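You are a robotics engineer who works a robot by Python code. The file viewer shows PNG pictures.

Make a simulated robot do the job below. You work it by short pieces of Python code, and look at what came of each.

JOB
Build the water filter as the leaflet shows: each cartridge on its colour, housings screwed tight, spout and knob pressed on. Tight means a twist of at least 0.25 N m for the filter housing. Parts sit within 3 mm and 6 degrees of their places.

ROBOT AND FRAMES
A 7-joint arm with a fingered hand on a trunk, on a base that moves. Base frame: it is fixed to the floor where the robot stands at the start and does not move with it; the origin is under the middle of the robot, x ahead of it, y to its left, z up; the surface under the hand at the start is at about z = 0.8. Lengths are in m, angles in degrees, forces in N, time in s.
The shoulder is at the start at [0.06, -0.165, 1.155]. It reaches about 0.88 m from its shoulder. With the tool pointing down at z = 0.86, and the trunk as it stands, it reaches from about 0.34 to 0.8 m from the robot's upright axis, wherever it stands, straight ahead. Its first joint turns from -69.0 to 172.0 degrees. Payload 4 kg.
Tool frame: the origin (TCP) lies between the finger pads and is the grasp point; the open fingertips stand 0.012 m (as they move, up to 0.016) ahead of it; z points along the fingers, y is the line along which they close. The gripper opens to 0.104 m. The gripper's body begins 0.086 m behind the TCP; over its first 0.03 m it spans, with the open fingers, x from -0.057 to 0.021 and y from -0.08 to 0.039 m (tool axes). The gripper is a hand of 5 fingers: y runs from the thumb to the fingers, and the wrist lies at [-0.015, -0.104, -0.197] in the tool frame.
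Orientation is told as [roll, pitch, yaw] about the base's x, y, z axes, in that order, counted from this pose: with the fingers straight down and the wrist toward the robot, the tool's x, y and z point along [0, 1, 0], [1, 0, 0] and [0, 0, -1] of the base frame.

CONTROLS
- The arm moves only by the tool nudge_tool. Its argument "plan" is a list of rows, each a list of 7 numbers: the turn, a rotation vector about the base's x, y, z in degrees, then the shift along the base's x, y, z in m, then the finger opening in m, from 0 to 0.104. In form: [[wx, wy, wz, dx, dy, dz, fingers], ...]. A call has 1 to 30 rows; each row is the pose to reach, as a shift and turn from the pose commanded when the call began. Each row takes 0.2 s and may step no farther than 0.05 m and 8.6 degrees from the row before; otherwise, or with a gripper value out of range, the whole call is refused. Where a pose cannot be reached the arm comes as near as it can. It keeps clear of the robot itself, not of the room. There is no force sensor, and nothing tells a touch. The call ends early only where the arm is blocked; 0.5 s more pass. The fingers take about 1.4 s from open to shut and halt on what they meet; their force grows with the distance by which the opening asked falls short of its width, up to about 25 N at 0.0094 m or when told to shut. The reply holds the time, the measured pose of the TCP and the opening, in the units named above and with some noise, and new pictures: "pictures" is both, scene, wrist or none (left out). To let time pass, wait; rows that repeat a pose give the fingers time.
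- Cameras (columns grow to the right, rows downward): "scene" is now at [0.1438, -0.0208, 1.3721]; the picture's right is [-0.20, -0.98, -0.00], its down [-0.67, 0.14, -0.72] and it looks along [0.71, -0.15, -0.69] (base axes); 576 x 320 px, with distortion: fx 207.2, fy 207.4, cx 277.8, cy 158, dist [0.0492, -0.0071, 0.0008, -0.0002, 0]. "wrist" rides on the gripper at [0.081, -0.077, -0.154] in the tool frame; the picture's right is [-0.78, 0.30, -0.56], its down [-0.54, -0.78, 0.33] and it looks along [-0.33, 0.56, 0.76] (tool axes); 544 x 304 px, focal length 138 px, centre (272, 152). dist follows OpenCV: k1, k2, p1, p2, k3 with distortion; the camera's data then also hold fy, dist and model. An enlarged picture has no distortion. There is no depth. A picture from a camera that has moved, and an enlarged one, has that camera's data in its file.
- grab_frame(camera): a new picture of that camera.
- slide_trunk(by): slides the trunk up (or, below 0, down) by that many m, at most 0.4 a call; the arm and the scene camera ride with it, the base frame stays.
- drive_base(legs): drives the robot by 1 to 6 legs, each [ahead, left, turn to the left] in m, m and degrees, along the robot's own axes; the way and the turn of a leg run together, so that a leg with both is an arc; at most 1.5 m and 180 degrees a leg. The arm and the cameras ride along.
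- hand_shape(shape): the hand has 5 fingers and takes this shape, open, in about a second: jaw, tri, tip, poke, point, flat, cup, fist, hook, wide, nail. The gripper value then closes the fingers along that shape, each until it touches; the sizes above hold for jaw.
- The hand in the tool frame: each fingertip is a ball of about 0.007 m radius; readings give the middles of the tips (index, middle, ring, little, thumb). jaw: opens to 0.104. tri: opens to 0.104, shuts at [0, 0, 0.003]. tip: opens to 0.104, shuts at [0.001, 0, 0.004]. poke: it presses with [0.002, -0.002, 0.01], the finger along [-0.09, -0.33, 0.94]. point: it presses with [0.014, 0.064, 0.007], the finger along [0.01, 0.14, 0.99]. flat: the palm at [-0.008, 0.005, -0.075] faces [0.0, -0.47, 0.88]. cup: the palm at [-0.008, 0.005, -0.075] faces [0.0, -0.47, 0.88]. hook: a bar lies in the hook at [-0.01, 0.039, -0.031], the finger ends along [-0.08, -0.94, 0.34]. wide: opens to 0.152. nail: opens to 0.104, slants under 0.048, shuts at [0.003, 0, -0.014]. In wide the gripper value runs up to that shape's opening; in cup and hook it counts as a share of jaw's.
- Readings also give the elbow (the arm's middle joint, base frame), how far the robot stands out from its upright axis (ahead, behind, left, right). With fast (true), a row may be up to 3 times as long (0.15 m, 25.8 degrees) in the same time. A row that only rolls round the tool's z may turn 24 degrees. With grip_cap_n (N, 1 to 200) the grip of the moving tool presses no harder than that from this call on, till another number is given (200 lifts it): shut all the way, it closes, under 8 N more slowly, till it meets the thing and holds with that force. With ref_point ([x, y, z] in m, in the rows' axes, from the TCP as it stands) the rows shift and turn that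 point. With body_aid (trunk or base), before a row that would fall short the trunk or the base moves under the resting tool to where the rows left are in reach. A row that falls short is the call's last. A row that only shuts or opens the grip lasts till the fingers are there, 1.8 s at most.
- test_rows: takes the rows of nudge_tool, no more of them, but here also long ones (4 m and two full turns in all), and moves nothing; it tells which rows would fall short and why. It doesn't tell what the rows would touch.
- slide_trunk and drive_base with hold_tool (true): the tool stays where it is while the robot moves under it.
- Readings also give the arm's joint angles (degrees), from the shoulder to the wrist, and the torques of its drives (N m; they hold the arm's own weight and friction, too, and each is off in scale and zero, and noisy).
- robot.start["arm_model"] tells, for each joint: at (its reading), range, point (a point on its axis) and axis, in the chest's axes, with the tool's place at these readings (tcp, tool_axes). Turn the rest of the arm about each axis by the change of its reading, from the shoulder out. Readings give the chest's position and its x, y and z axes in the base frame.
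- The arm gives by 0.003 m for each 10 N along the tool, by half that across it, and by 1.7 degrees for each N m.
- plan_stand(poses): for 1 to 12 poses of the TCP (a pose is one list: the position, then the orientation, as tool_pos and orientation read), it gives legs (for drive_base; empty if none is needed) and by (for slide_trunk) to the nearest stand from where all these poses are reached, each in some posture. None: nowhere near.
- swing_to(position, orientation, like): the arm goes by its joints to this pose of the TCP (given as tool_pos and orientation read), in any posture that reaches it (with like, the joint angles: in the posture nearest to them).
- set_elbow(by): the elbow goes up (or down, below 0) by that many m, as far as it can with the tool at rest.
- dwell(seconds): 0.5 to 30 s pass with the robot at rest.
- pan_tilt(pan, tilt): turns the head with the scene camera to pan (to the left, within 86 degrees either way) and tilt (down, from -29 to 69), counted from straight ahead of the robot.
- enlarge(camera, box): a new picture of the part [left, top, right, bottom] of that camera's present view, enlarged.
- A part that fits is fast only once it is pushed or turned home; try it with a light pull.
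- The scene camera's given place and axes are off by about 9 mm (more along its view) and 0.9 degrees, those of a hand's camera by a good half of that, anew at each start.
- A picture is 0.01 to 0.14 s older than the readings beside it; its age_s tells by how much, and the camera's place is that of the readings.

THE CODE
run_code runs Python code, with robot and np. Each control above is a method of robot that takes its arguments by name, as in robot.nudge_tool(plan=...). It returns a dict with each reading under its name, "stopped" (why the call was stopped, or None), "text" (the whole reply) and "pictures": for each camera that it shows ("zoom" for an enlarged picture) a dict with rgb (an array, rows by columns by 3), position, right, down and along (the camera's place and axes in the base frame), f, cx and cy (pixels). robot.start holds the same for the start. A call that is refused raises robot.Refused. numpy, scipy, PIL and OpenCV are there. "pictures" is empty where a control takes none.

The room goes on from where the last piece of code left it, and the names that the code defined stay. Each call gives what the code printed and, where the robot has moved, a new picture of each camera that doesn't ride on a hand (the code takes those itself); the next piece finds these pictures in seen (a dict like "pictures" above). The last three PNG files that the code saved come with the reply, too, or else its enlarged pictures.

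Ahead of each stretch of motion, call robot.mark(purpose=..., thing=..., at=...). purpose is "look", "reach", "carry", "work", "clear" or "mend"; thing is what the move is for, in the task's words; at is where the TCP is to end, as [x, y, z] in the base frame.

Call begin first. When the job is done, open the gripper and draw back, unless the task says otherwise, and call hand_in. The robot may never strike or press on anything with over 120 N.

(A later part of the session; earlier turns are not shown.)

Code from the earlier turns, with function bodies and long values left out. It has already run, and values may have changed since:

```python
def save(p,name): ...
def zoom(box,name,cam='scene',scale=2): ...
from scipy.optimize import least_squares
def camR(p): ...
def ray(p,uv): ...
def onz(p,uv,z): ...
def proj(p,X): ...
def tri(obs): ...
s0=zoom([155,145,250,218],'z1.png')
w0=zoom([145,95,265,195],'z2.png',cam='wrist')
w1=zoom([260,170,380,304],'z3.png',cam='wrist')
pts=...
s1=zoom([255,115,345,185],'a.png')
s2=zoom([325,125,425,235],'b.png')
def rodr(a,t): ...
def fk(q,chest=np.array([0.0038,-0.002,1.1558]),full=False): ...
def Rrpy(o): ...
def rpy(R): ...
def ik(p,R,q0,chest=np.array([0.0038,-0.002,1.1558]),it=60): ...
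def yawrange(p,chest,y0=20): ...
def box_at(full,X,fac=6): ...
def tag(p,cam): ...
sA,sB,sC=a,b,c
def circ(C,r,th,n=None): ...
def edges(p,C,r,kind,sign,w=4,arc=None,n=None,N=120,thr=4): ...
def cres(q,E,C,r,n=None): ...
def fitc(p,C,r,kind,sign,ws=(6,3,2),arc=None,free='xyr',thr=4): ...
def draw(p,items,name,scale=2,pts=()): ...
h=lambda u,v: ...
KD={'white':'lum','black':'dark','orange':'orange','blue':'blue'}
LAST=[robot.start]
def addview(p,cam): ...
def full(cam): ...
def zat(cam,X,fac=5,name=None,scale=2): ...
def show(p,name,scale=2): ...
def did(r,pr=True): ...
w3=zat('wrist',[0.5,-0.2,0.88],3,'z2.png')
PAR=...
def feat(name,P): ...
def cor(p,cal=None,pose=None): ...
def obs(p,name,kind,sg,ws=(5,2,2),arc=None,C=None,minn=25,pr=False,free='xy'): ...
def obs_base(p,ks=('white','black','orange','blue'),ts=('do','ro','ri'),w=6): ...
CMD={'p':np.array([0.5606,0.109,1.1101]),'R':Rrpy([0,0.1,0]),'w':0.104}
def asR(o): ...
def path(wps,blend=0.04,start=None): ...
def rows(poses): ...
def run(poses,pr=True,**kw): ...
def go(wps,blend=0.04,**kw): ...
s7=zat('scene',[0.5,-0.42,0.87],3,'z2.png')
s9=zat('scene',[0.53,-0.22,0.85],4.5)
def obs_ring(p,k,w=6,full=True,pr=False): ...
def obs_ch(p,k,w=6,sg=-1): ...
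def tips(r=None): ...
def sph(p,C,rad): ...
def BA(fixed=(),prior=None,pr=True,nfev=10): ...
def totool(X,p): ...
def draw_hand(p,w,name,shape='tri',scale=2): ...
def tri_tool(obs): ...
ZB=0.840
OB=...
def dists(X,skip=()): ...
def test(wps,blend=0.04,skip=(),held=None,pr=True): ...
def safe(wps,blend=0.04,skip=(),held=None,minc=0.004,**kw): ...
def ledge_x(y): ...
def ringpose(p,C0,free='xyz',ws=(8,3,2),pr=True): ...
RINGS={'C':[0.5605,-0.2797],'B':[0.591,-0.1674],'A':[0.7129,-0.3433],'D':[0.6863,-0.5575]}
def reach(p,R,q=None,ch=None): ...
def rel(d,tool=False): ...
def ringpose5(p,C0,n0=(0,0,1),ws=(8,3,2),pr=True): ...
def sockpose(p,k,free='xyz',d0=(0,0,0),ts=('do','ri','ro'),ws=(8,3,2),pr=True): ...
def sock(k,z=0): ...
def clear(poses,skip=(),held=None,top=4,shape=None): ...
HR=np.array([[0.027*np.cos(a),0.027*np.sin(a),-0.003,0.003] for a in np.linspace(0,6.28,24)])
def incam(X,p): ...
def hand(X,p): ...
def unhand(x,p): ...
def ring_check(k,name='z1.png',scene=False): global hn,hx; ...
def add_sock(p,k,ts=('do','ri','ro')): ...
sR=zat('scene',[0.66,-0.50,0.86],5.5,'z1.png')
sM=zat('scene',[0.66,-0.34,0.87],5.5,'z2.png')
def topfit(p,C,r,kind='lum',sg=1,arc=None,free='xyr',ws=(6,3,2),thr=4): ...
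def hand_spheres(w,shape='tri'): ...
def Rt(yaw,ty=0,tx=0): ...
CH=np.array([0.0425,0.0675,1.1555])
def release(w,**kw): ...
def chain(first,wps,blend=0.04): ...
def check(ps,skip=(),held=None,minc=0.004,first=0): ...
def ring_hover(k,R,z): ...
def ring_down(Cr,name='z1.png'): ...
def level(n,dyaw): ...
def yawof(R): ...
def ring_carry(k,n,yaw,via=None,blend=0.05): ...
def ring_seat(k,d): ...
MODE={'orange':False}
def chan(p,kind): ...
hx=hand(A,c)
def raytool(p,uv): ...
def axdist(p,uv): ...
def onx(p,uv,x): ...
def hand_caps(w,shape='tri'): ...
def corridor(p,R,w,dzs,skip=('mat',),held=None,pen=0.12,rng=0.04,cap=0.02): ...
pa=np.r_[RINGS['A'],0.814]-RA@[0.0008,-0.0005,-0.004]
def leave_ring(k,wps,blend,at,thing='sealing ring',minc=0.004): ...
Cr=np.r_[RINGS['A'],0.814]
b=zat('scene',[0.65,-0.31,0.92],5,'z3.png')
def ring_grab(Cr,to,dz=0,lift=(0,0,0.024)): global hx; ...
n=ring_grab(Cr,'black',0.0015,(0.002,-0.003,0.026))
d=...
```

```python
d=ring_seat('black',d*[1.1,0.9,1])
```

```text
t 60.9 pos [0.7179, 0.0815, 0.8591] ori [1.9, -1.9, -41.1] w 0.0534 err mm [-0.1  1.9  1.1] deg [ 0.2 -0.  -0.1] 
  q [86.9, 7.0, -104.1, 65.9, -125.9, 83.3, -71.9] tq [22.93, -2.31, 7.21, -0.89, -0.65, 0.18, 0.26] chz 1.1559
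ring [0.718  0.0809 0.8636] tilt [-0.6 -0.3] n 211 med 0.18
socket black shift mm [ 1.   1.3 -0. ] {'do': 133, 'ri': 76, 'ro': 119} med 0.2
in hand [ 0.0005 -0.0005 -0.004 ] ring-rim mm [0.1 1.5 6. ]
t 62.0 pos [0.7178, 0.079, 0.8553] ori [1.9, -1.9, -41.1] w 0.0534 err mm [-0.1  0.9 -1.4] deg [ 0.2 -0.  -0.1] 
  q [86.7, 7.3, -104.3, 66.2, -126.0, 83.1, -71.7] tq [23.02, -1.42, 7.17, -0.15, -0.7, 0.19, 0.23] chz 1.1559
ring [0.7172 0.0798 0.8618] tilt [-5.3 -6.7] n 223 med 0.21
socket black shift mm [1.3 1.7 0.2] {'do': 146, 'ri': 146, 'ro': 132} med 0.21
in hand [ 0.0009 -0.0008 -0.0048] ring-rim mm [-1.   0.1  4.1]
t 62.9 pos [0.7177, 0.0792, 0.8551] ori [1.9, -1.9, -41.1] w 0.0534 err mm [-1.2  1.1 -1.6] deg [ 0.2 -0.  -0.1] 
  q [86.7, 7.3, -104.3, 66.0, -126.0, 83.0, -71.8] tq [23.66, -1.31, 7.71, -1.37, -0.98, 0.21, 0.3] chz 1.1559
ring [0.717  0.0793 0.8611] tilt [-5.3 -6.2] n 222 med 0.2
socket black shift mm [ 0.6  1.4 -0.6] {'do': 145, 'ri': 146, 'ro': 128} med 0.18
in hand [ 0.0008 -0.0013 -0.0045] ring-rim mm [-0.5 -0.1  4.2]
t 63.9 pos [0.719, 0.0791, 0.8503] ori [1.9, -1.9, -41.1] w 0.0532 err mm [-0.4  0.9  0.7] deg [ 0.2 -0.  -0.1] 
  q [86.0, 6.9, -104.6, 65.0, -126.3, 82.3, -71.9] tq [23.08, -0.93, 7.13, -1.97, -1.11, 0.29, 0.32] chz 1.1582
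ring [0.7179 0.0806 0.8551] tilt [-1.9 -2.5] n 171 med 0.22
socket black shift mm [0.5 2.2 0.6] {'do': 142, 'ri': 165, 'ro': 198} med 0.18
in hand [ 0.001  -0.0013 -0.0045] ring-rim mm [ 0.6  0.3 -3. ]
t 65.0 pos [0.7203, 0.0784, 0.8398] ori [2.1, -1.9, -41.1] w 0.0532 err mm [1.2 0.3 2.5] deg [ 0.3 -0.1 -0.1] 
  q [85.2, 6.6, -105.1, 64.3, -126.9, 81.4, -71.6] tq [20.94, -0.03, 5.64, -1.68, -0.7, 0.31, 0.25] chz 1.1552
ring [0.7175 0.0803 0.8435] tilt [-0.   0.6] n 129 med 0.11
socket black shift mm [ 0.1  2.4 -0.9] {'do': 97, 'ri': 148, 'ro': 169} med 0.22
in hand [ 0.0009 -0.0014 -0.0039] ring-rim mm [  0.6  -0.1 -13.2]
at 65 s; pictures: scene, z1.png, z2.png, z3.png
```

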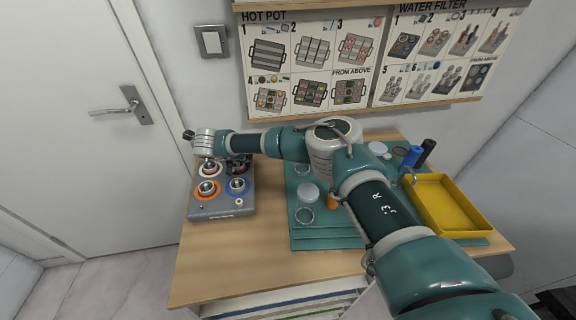

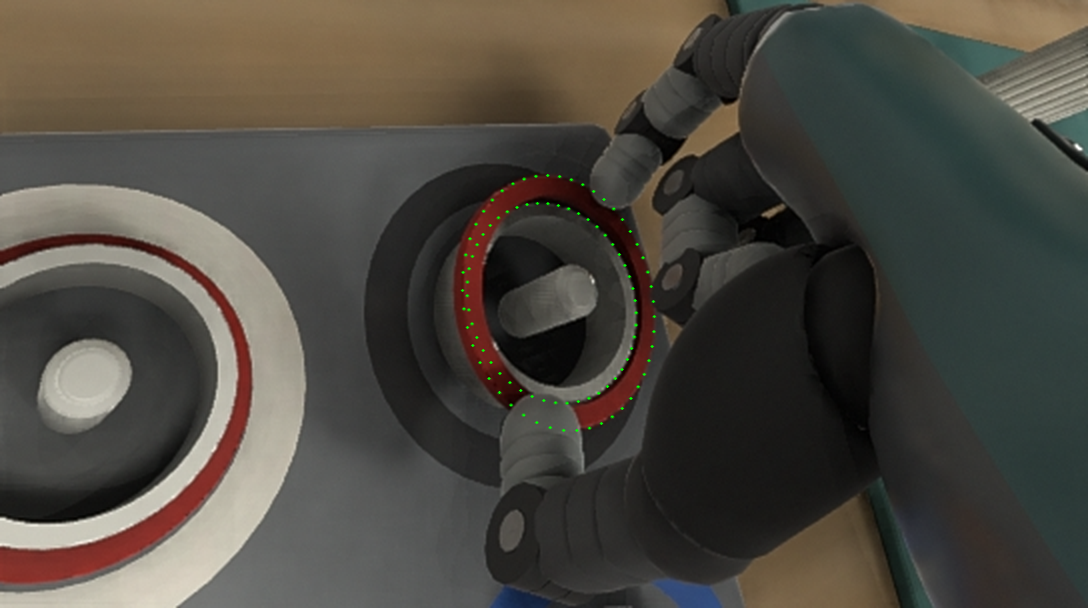

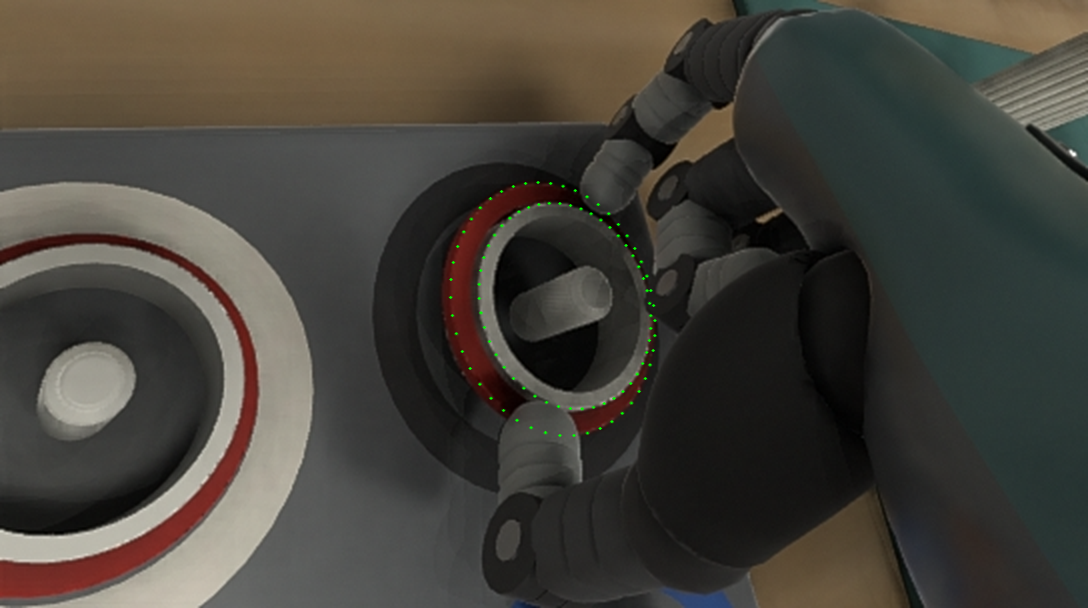

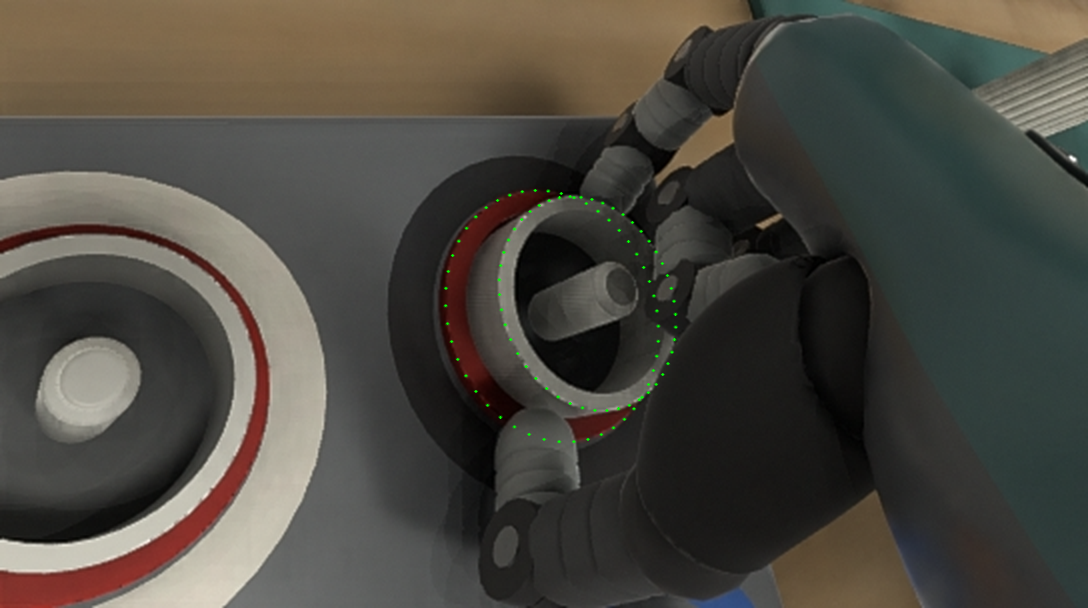

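```python
def multifit(obs,C,r,free=(0,1,2,3),ws=(6,3,2),pr=True):
    """obs: (picture, channel, sign, arc, dz, dr)"""
    x=np.r_[C,r].astype(float);free=list(free)
    for w in ws:
        Es=[edges(p,x[:3]+[0,0,dz],x[3]+dr,k,sg,w,arc) for p,k,sg,arc,dz,dr in obs];qs=[cor(o[0]) for o in obs]
        def f(v):
            y=x.copy();y[free]=v;return np.concatenate([cres(q,E,y[:3]+[0,0,o[4]],y[3]+o[5]) for q,E,o in zip(qs,Es,obs) if len(E)])
        s=least_squares(f,x[free],loss='cauchy',f_scale=0.4,x_scale=0.001);x[free]=s.x
    if pr: print(x,len(s.fun),np.median(np.abs(s.fun)).round(2))
    return x
far=(95,265);near=(-85,85)
ps=(sB,sC,s9,s7,w1,w3)
x1=multifit([(p,'lum',1,far,0,0) for p in ps],[0.5184,-0.354,0.826],0.0172);x2=multifit([(p,'lum',1,near,0,0) for p in ps],[0.5184,-0.354,0.82],0.0172)
x=multifit([(p,'lum',1,far,0,0) for p in ps]+[(p,'lum',1,near,-0.006,0) for p in ps],x1[:3],x1[3])
for k,pp in (('capB',(sB,sR,sM)),('capA',(s1,b)),('capD',(s2,s7,w1))):
    y=multifit([(p,'lum',1,far,0,0) for p in pp]+[(p,'lum',1,near,-0.006,0) for p in pp],OB[k][:2]+[x[2]],x[3],free=(0,1));OB[k][:2]=list(y[:2])
draw(sC,[(x[:3],x[3]),(x[:3]-[0,0,0.006],x[3])],'z1.png')
CH2=CH+[0,-0.08,0]
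RDg=Rt(-49,-8);pd=np.r_[RINGS['D'],0.814]-RDg@[0.0008,-0.0005,-0.004]
print(clear([(pd,RDg,0.056)],('mat',)),reach(pd,RDg,ch=CH2))
for o in corridor(pd,RDg,0.056,(0.02,0.05,0.09,0.13,0.17),held=HR): print(o)
for k in KD: print(k,yawrange(sock(k,0.95),CH2,10))
```

```text
[ 0.518  -0.3545  0.8293  0.0156] 336 0.06
[ 0.5183 -0.3546  0.8205  0.0159] 306 0.06
[ 0.5182 -0.3545  0.8278  0.0165] 638 0.32
[ 0.6637 -0.4784  0.8278  0.0165] 283 0.46
[ 0.7462 -0.1837  0.8278  0.0165] 193 0.31
[ 0.3782 -0.3766  0.8278  0.0165] 303 0.25
[('black', (0.0079, 0)), ('capB', (0.0101, 0)), ('ledge', (0.0204, 0)), ('blue', (0.0225, 0))] [  68.6476   49.3776  -76.5841   44.4334 -132.5979   58.9443 -126.1149]
(0.02, array([-0., -0.]), ('black', (0.0172, 0)))
(0.05, array([-0., -0.]), ('ledge', (0.0223, 0)))
(0.09, array([-0.004, -0.   ]), ('ledge', (0.0233, 0)))
(0.13, array([-0.008, -0.   ]), ('ledge', (0.0228, 0)))
(0.17, array([-0.008, -0.   ]), ('ledge', (0.026, 0)))
white [-25, 40]
black [-65, 40]
orange [-50, 55]
blue [-105, 55]
at 65 s; pictures: z1.png
```

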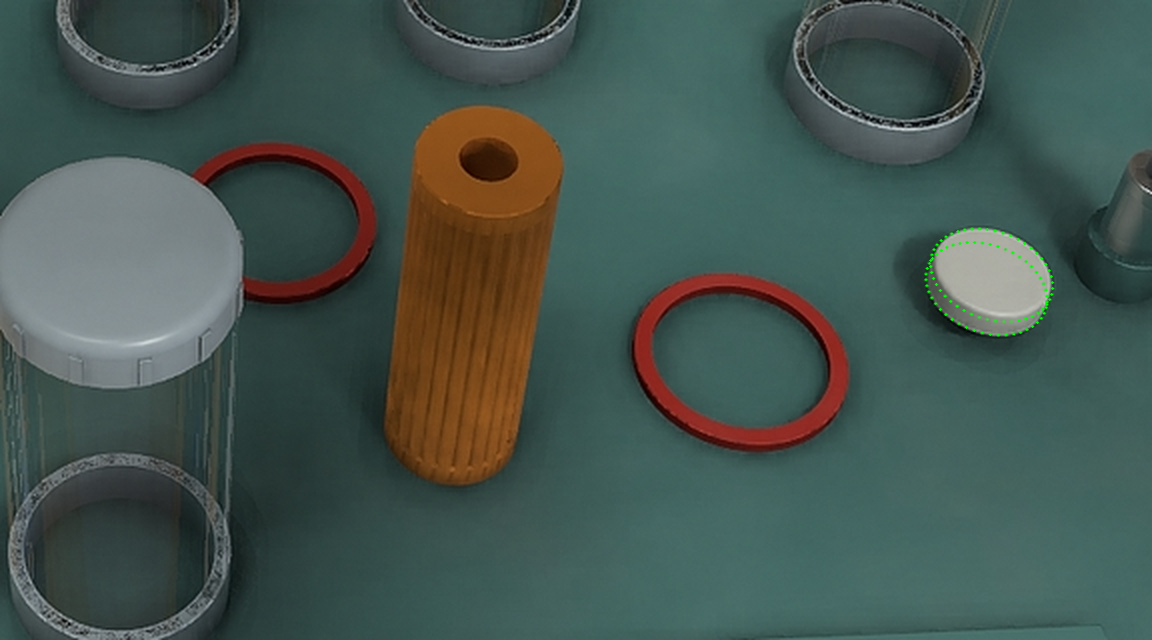

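```python
for k in 'ABCD': OB['cap'+k][2]=0.0162;OB['cap'+k][4]=0.830
p0=CMD['p'].copy()
ps=chain(release(0.057),[(p0+[0,0,0.008],None,0.061,0.006),(p0+[0,0,0.05],None),(p0+[-0.03,-0.03,0.15],None)],[0.003,0.04])
check(ps,skip=('base','boss_black','pin_black'));print(clear([(ps[-1][0]+[0,-y,0],ps[-1][1],0.061) for y in (0,0.04,0.08)]))
robot.mark(purpose='clear',thing='sealing ring',at=list(map(float,ps[-1][0])));run(ps)
k='black';c=zat('wrist',sock(k,0.85),4);S=sockpose(c,k);A=ringpose(c,S-[0,0,0.014],ws=(3,2));print('seated',(A-S)*1e3);add_sock(c,k);draw(c,[(A,0.0293)],'z1.png')
robot.mark(purpose='reach',thing='sealing ring',at=list(map(float,pd)))
def drive(dx,dy):
    before=np.array(LAST[0]['chest position']);r=did(robot.drive_base(legs=[[dx,dy,0]]));CMD['p']=CMD['p']+np.r_[(np.array(r['chest position'])-before)[:2],0]
    print('cmd err',(np.array(r['tool_pos'])-CMD['p'])*1e3,r['robot x, y, heading']);return r
r=drive(0,-0.08)
```

```text
8 rows: every row is in reach | [('boss_blue', (0.0249, 1)), ('mat', (0.0259, 0)), ('ledge', (0.0317, 4)), ('boss_white', (0.0403, 1))]
[('ledge', (0.0477, 2)), ('H1', (0.0797, 2)), ('pin_blue', (0.1184, 0)), ('pin_black', (0.1237, 0))]
t 67.2 pos [0.6893, 0.0469, 0.9865] ori [2.1, -1.7, -41.1] w 0.0612 err mm [ 0.2 -1.2 -0.8] deg [ 0.4  0.  -0.1] 
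  q [99.3, 16.4, -99.2, 81.1, -118.3, 93.6, -74.1] tq [21.98, -2.11, 8.37, -1.65, -0.57, 0.19, 0.27] chz 1.1552
socket black shift mm [1.  1.3 0.4] {'do': 200, 'ri': 200, 'ro': 200} med 0.12
ring [0.7182 0.0793 0.8465] n 161 med 0.18
seated [  0.3496   0.0488 -11.4685]
t 69.0 pos [0.6906, -0.0326, 0.9873] ori [2.1, -1.7, -41.1] w 0.0612 stopped None 
 q [99.3, 16.4, -99.2, 81.1, -118.3, 93.6, -74.2] chest [0.0443, -0.0123, 1.1567]
cmd err [1.1932 0.818  0.0328] [0.0428, -0.0072, 0.2]
at 69 s; pictures: scene, z1.png
```

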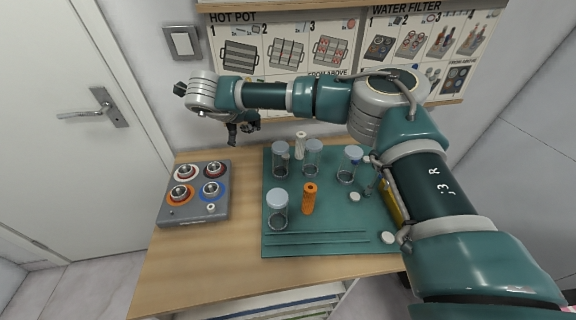

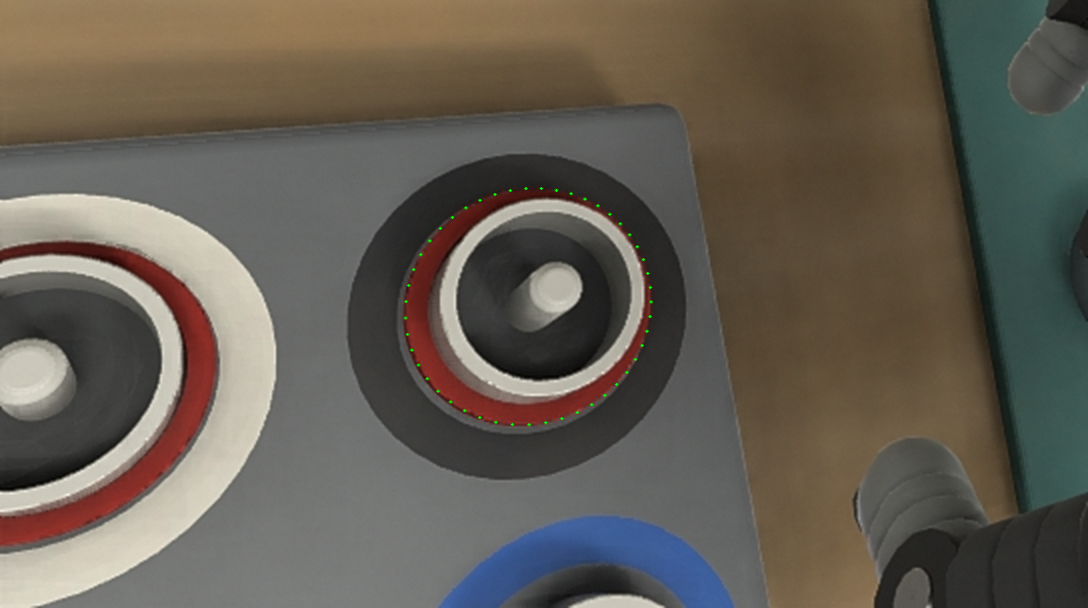

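```python
CH=np.array(LAST[0]['chest position'])
ps=path([(pd+[-0.015,0.01,0.178],RDg),(pd+[-0.002,0,0.07],None,0.056,0.035),(pd+[0.002,0,0.02],None,None,0.018)],[0.05,0.02])
r=run(check(ps));print(r['fingertips'],r['elbow'])
Cr=np.r_[RINGS['D'],0.814];c=zat('wrist',Cr,2.2);A=ringpose(c,Cr);print(hand(A,c));draw(c,[(A,0.0293)],'z2.png');b=zat('scene',[0.62,-0.52,0.92],4.5,'z3.png')
```

```text
19 rows: every row is in reach | [('capB', (0.0173, 18)), ('ledge', (0.0184, 18)), ('black', (0.0186, 18)), ('mat', (0.02, 18))]
t 73.9 pos [0.6922, -0.5593, 0.8305] ori [-7.7, 0.2, -49.0] w 0.0559 err mm [0.9 0.4 0.3] deg [ 0.3 -0.1 -0. ] 
  q [84.0, 51.2, -106.1, 48.5, -116.7, 54.8, -119.7] tq [20.47, 0.0, 6.63, -1.51, -0.57, -0.19, 0.29] chz 1.1564
[[0.0002, 0.0355, -0.008], [-0.009, -0.0042, -0.0473], [-0.0247, -0.0075, -0.0558], [-0.0365, -0.0088, -0.0626], [-0.0001, -0.0364, -0.0085]] [0.327, -0.4284, 1.1294]
ring [ 0.6921 -0.5564  0.814 ] n 201 med 0.2
[ 0.0025 -0.0013  0.0167]
at 74 s; pictures: scene, z2.png, z3.png
```

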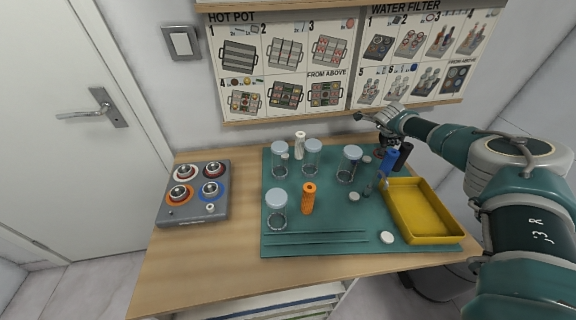

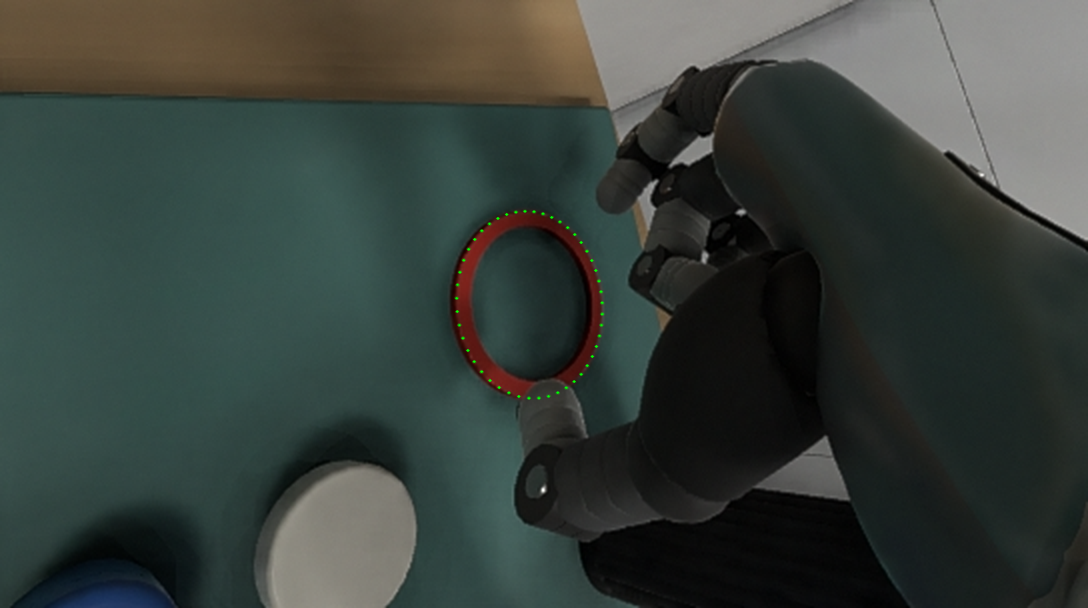

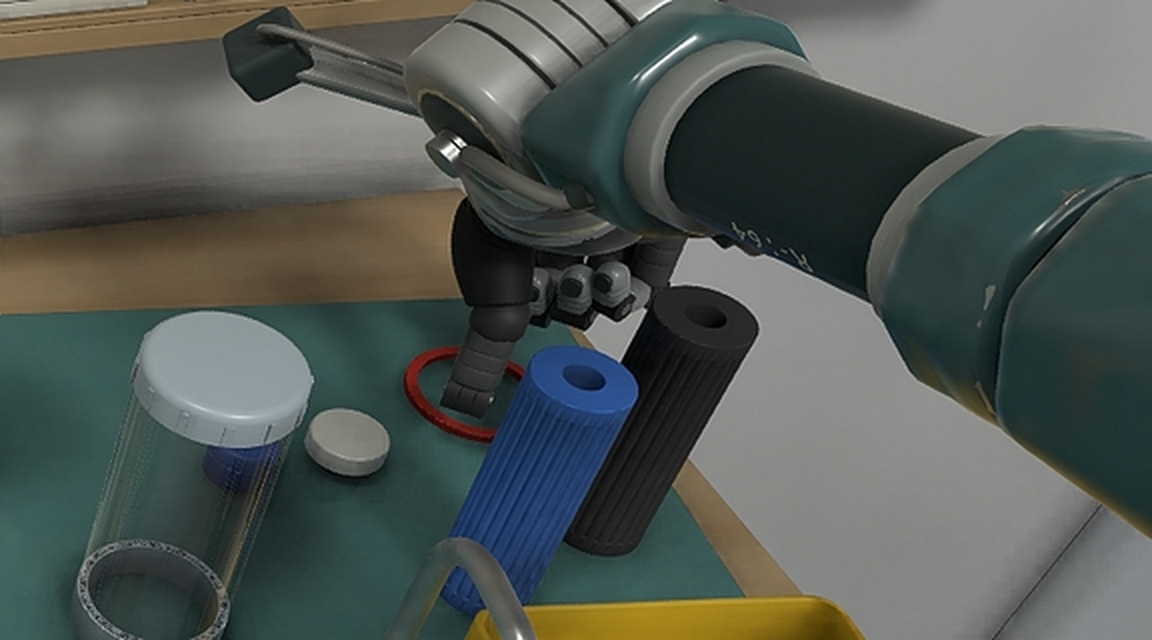

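```python
sb=zat('scene',[0.68,0.13,0.85],7,'z2.png')
for k in ('white','orange','black'):
    S=sockpose(sb,k,'xy',pr=False);MODE['orange']=k=='orange'
    x=multifit([(sb,'red',1,(-75,75),0,0)],S-[0,0,0.017],0.0293,free=(2,),ws=(3,2),pr=False);print(k,'ring bottom over disc mm',(x[2]-PAR['zb'])*1e3)
MODE['orange']=False
x=ring_down(Cr)
```

```text
white ring bottom over disc mm 0.26713992216109705
orange ring bottom over disc mm -0.23024274985172788
black ring bottom over disc mm 0.49078249867062773
t 75.0 pos [0.6889, -0.5591, 0.8107] ori [-7.6, 0.0, -49.1] w 0.0561 err mm [-0.9  1.   2.3] deg [ 0.3 -0.3 -0.1] 
  q [81.7, 50.5, -106.3, 47.2, -117.1, 52.7, -118.4] tq [18.08, -0.97, 5.38, -1.22, -0.08, -0.17, 0.21] chz 1.1552
[[0.0002, 0.0355, -0.008], [-0.009, -0.0042, -0.0473], [-0.0247, -0.0075, -0.0558], [-0.0365, -0.0088, -0.0626], [-0.0001, -0.0364, -0.0085]]
ring [ 0.6902 -0.5581  0.8135] n 147 med 0.17
[ 0.0024 -0.0003 -0.0027]
at 75 s; pictures: scene, z2.png, z1.png
```

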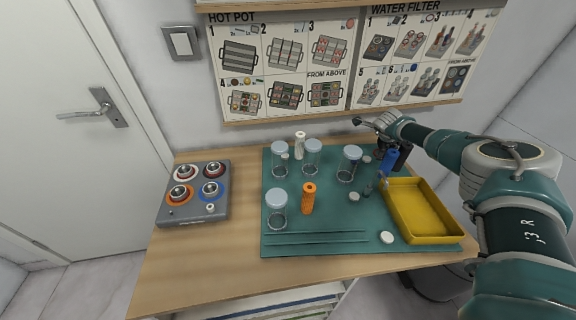

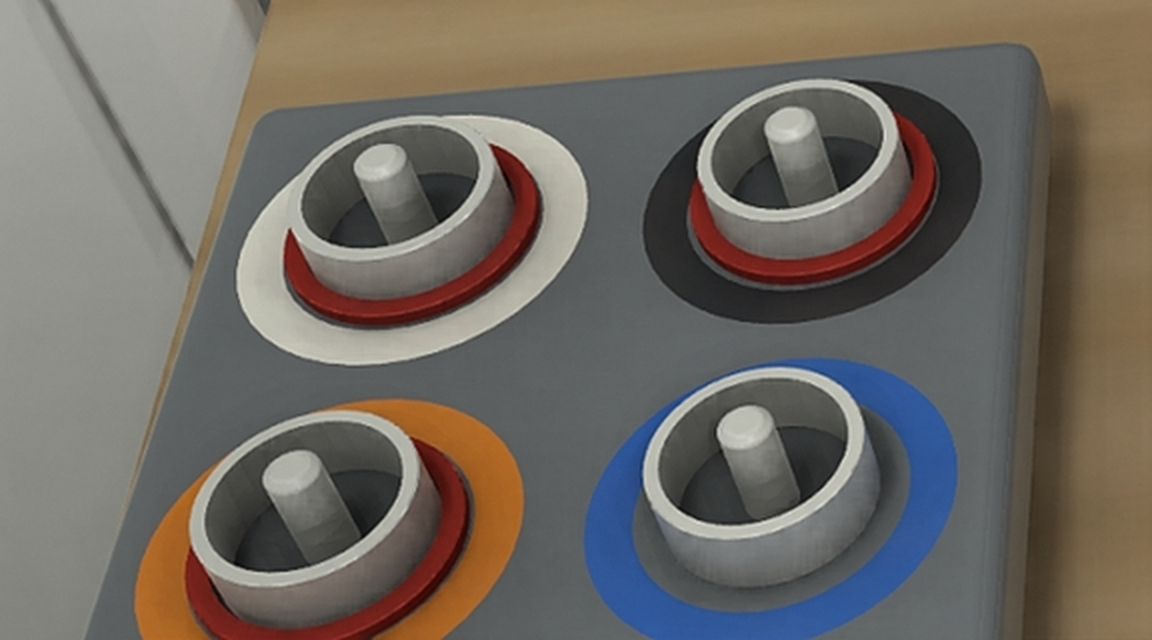

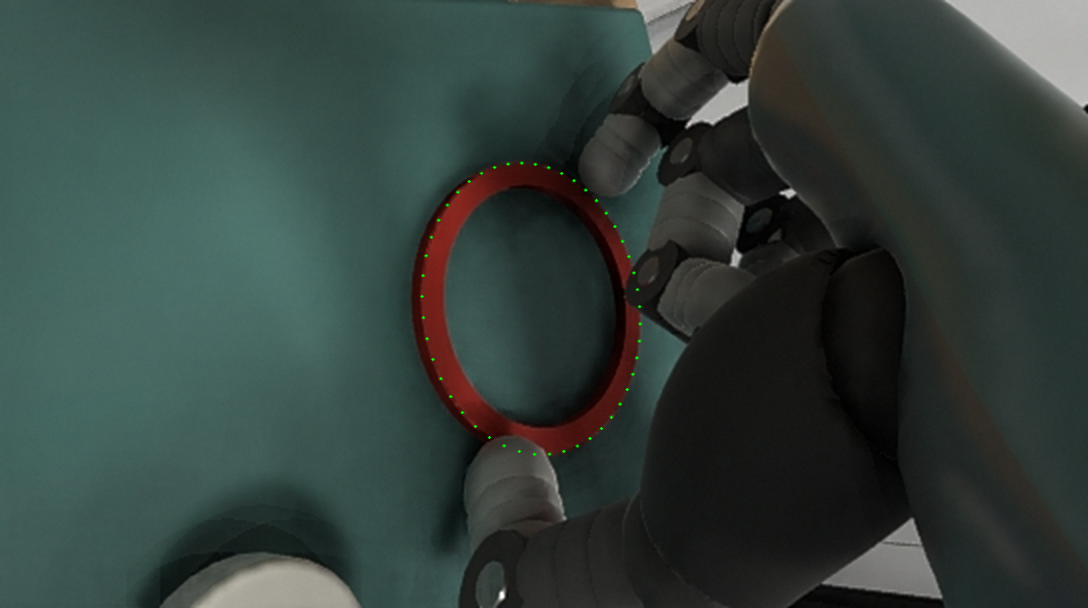

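```python
n=ring_grab(Cr,'blue',0.001,(0.001,0,0.026))
```

```text
t 75.8 pos [0.6924, -0.5589, 0.8091] ori [-7.5, 0.1, -49.0] w 0.0525 err mm [2.6 1.2 1.7] deg [ 0.4 -0.3 -0. ] 
  q [81.5, 50.0, -106.1, 46.4, -116.7, 52.4, -119.0] tq [17.07, -0.41, 5.36, -1.59, 0.07, 0.35, 0.05] chz 1.1552
[[0.0006, 0.0333, -0.0111], [-0.0089, -0.004, -0.0492], [-0.0243, -0.0067, -0.0567], [-0.0374, -0.0084, -0.0635], [0.0001, -0.0339, -0.0105]]
ring [ 0.6939 -0.5581  0.8138] n 125 med 0.2
[ 0.002   0.0001 -0.0041]
t 77.1 pos [0.6912, -0.5596, 0.8341] ori [-7.6, 0.2, -49.0] w 0.0522 err mm [0.4 0.5 0.7] deg [ 0.4 -0.2 -0. ] 
  q [84.3, 51.6, -105.8, 49.1, -116.9, 55.3, -119.7] tq [20.47, -0.89, 6.77, -2.49, -0.3, -0.2, 0.19] chz 1.1552
[[-0.0002, 0.0317, -0.0117], [-0.0088, -0.0033, -0.0579], [-0.0249, -0.0064, -0.0646], [-0.0375, -0.0064, -0.0688], [0.0006, -0.0332, -0.0111]]
ring [ 0.6929 -0.5575  0.8382] tilt [-1.  -0.6] n 314 med 0.17
[ 0.0025 -0.0008 -0.004 ]
at 77 s; pictures: scene, z1.png, z2.png
```

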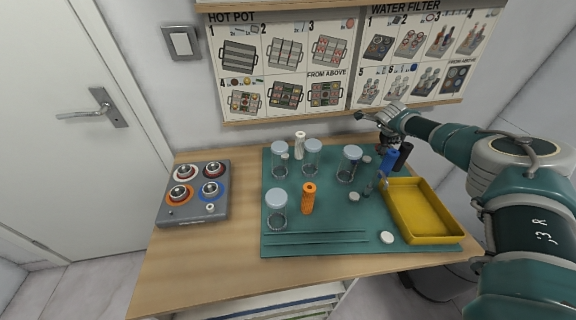

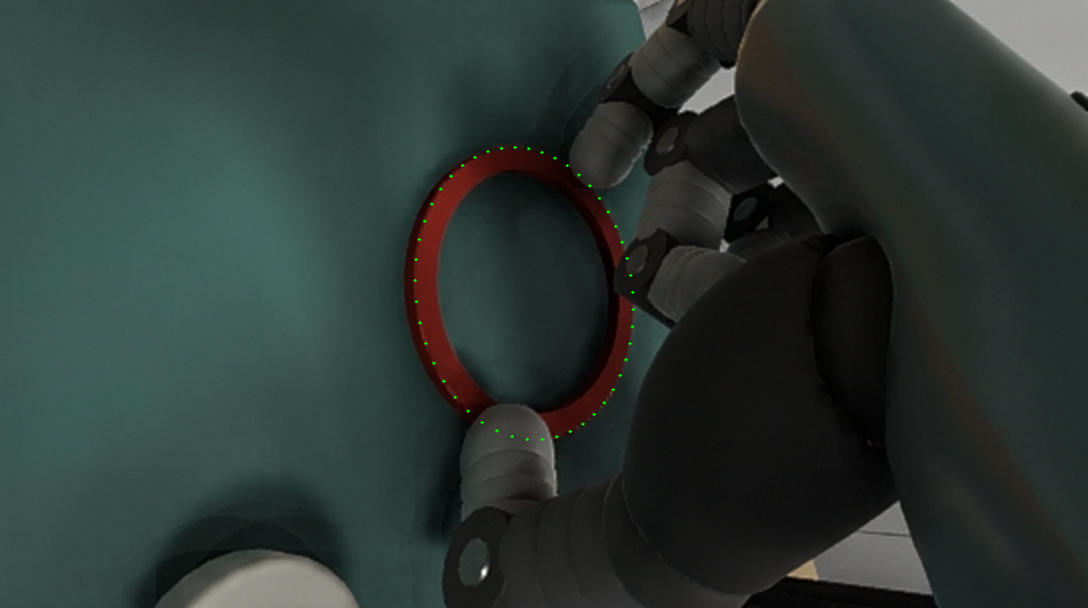

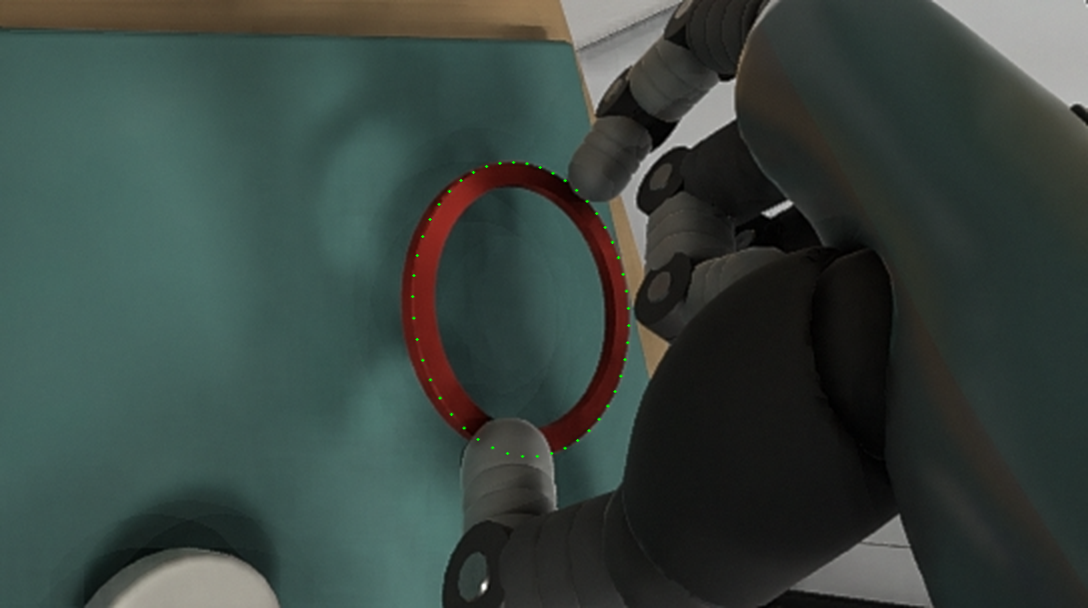

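```python
for k in ('spout_hole','knob_pin'):
    a,bb=pts[k];print(k,tri([(cor(s0),h(*a)),(cor(w0),h(*bb))]))
SH=tri([(cor(s0),h(*pts['spout_hole'][0])),(cor(w0),h(*pts['spout_hole'][1]))])[0];KP=tri([(cor(s0),h(*pts['knob_pin'][0])),(cor(w0),h(*pts['knob_pin'][1]))])[0]
OB['spoutsock']=[SH[0],SH[1],0.0115,ZB,SH[2]];OB['knobpin']=[KP[0],KP[1],0.004,ZB,KP[2]]
BIAS=np.array([0.0008,0.0016,0])
def ring_carry(k,n,yaw,via=None,blend=0.05):
    R=level(n,yaw-yawof(CMD['R']));p=sock(k,PAR['zb']+PAR['hr']+0.009)-R@hx+BIAS
    wp=via+[(np.r_[p[:2],0.975],R),(p,None,None,0.03)]
    run(check(path(wp,blend),skip=('pin_'+k,'boss_'+k),held=HR))
    return ring_check(k,scene=True)
d,c=ring_carry('blue',n,-45,via=[(pd+[-0.012,0.005,0.18],None,None,0.035)],blend=[0.04,0.05])
```

```text
spout_hole (array([0.5563, 0.0858, 0.8557]), [np.float64(1.304958807136843e-05), np.float64(1.3049588071425811e-05)])
knob_pin (array([0.5656, 0.1947, 0.8545]), [np.float64(0.00017165051630225786), np.float64(0.00017165051630223645)])
23 rows: every row is in reach | [('base', (0.0187, 22)), ('ledge', (0.02, 0)), ('black', (0.0232, 0)), ('H1', (0.0292, 13))]
t 82.6 pos [0.6234, 0.0871, 0.8621] ori [-8.7, 0.1, -45.1] w 0.0522 err mm [-0.2  1.8 -0.9] deg [ 0.2 -0.4 -0.1] 
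  q [83.5, -6.2, -98.3, 63.5, -122.8, 103.2, -68.3] tq [21.37, -3.33, 7.57, -0.25, -0.52, 0.36, 0.23] chz 1.1581
ring [0.6256 0.0902 0.869 ] tilt [-0.8 -0.6] n 278 med 0.18
socket blue shift mm [0.4 1.6 1.3] {'do': 141, 'ri': 93, 'ro': 79} med 0.24
in hand [ 0.0032 -0.0011 -0.0046] ring-rim mm [ 0.7  2.2 10.1]
socket blue shift mm [ 0.1 -0.1  0. ] {'do': 147, 'ri': 78, 'ro': 81} med 0.2
ring [0.6247 0.0881 0.8677] n 135 med 0.18
scene ring-rim [ 0.2  1.8 10.1]
at 83 s; pictures: scene, z1.png, z2.png
```

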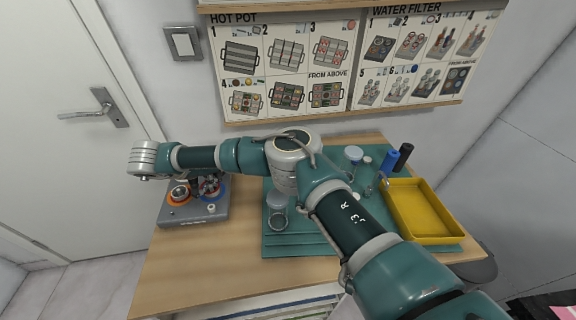

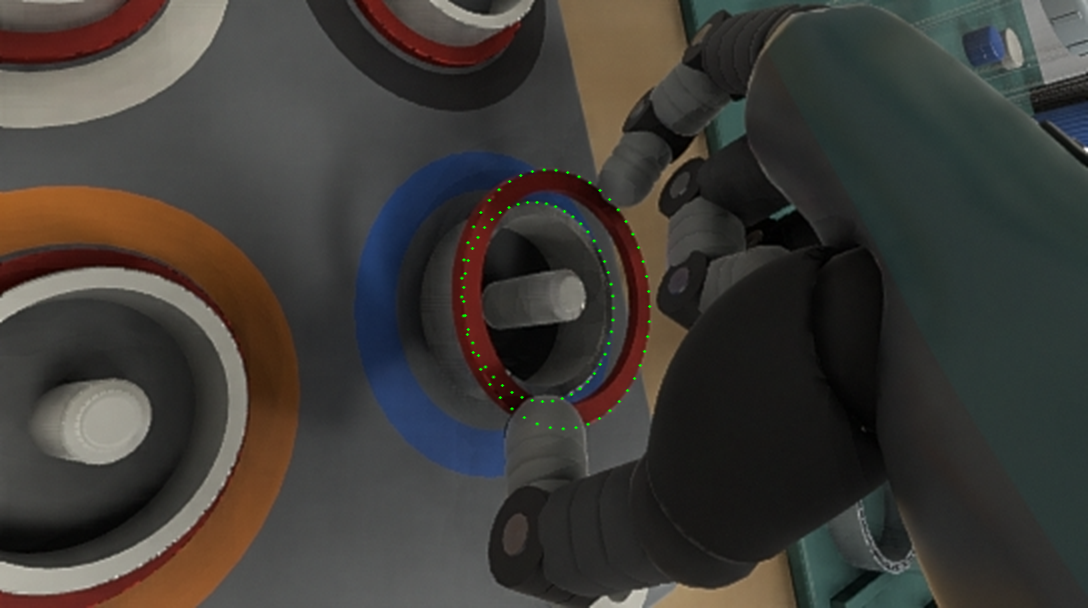

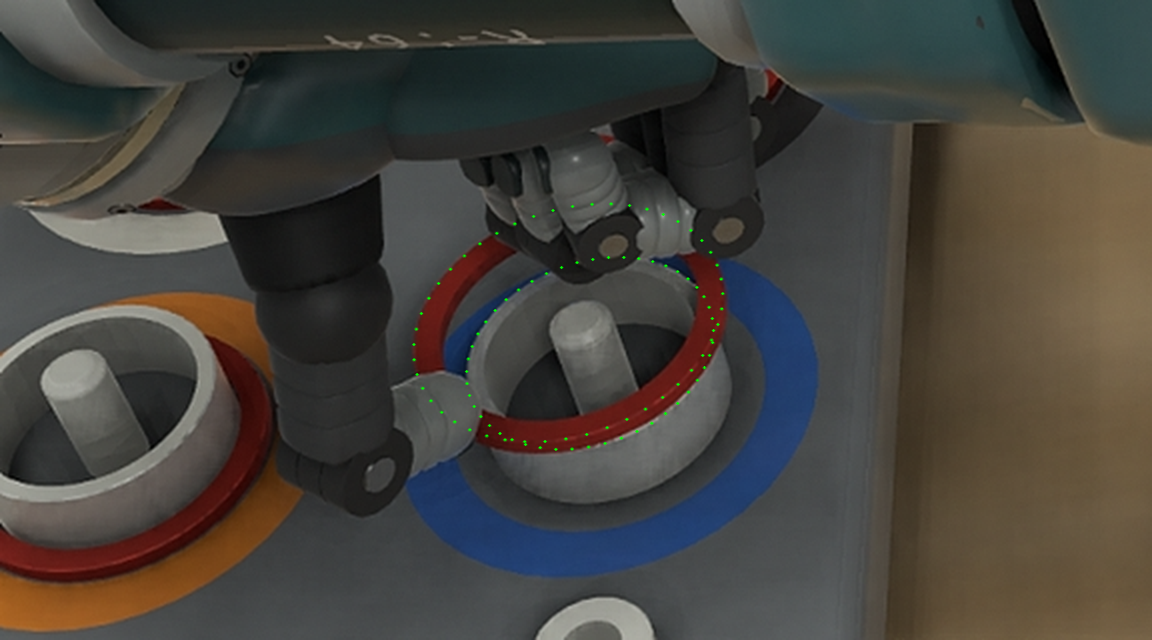

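```python
go([(rel([-0.0005,-0.0019,-0.0042]),None,None,0.004)]);d,c=ring_check('blue')
if np.hypot(d[0],d[1])<0.0016:
    go([(rel([-d[0]*0.8,-d[1]*0.8,-0.0015]),None,None,0.002),(rel([-d[0]*0.8,-d[1]*0.8,-0.003-d[2]]),None,None,0.003)],0.0005);d,c=ring_check('blue','z2.png')
    if d[2]<-0.001 and np.hypot(d[0],d[1])<0.0012:
        go([(rel([-d[0]/2,-d[1]/2,-0.0150-d[2]]),None,None,0.004)]);d,c=ring_check('blue','z3.png')
```

```text
t 83.3 pos [0.624, 0.0854, 0.8583] ori [-8.7, 0.1, -45.1] w 0.0522 err mm [ 0.9  2.  -0.5] deg [ 0.2 -0.4 -0.1] 
  q [83.1, -5.9, -98.6, 63.7, -123.0, 102.9, -68.1] tq [21.33, -2.37, 7.31, 0.6, -0.53, 0.33, 0.25] chz 1.1581
ring [0.6255 0.0891 0.8632] tilt [-1.1 -0.6] n 252 med 0.19
socket blue shift mm [0.8 2.2 0.1] {'do': 132, 'ri': 112, 'ro': 27} med 0.19
in hand [ 0.0033 -0.0013 -0.0048] ring-rim mm [0.3 0.5 5.5]
t 84.5 pos [0.6243, 0.0844, 0.8523] ori [-8.7, 0.1, -45.1] w 0.0522 err mm [1.4 1.4 2. ] deg [ 0.2 -0.4 -0.1] 
  q [82.4, -6.0, -99.1, 63.3, -123.3, 102.2, -67.9] tq [21.2, -3.57, 7.24, -0.22, -0.59, 0.33, 0.26] chz 1.1581
ring [0.6264 0.0878 0.8545] tilt [-1.1 -0.5] n 214 med 0.19
socket blue shift mm [ 1.6  1.6 -0.9] {'do': 152, 'ri': 161, 'ro': 193} med 0.2
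in hand [ 0.0033 -0.0014 -0.0047] ring-rim mm [ 0.4 -0.3 -2.1]
t 85.5 pos [0.6239, 0.0854, 0.8381] ori [-8.7, 0.1, -45.1] w 0.052 err mm [1.2 2.2 0.6] deg [ 0.2 -0.4 -0.1] 
  q [81.4, -6.4, -99.8, 62.4, -123.8, 101.1, -67.7] tq [20.1, -2.02, 6.46, 0.25, -0.41, 0.39, 0.25] chz 1.1582
ring [0.6256 0.0886 0.8449] tilt [0.5 1.3] n 103 med 0.2
socket blue shift mm [0.8 2.2 0.9] {'do': 132, 'ri': 145, 'ro': 156} med 0.19
in hand [ 0.003  -0.0008 -0.0047] ring-rim mm [  0.4  -0.  -13.6]
at 86 s; pictures: scene, z1.png, z2.png, z3.png
```

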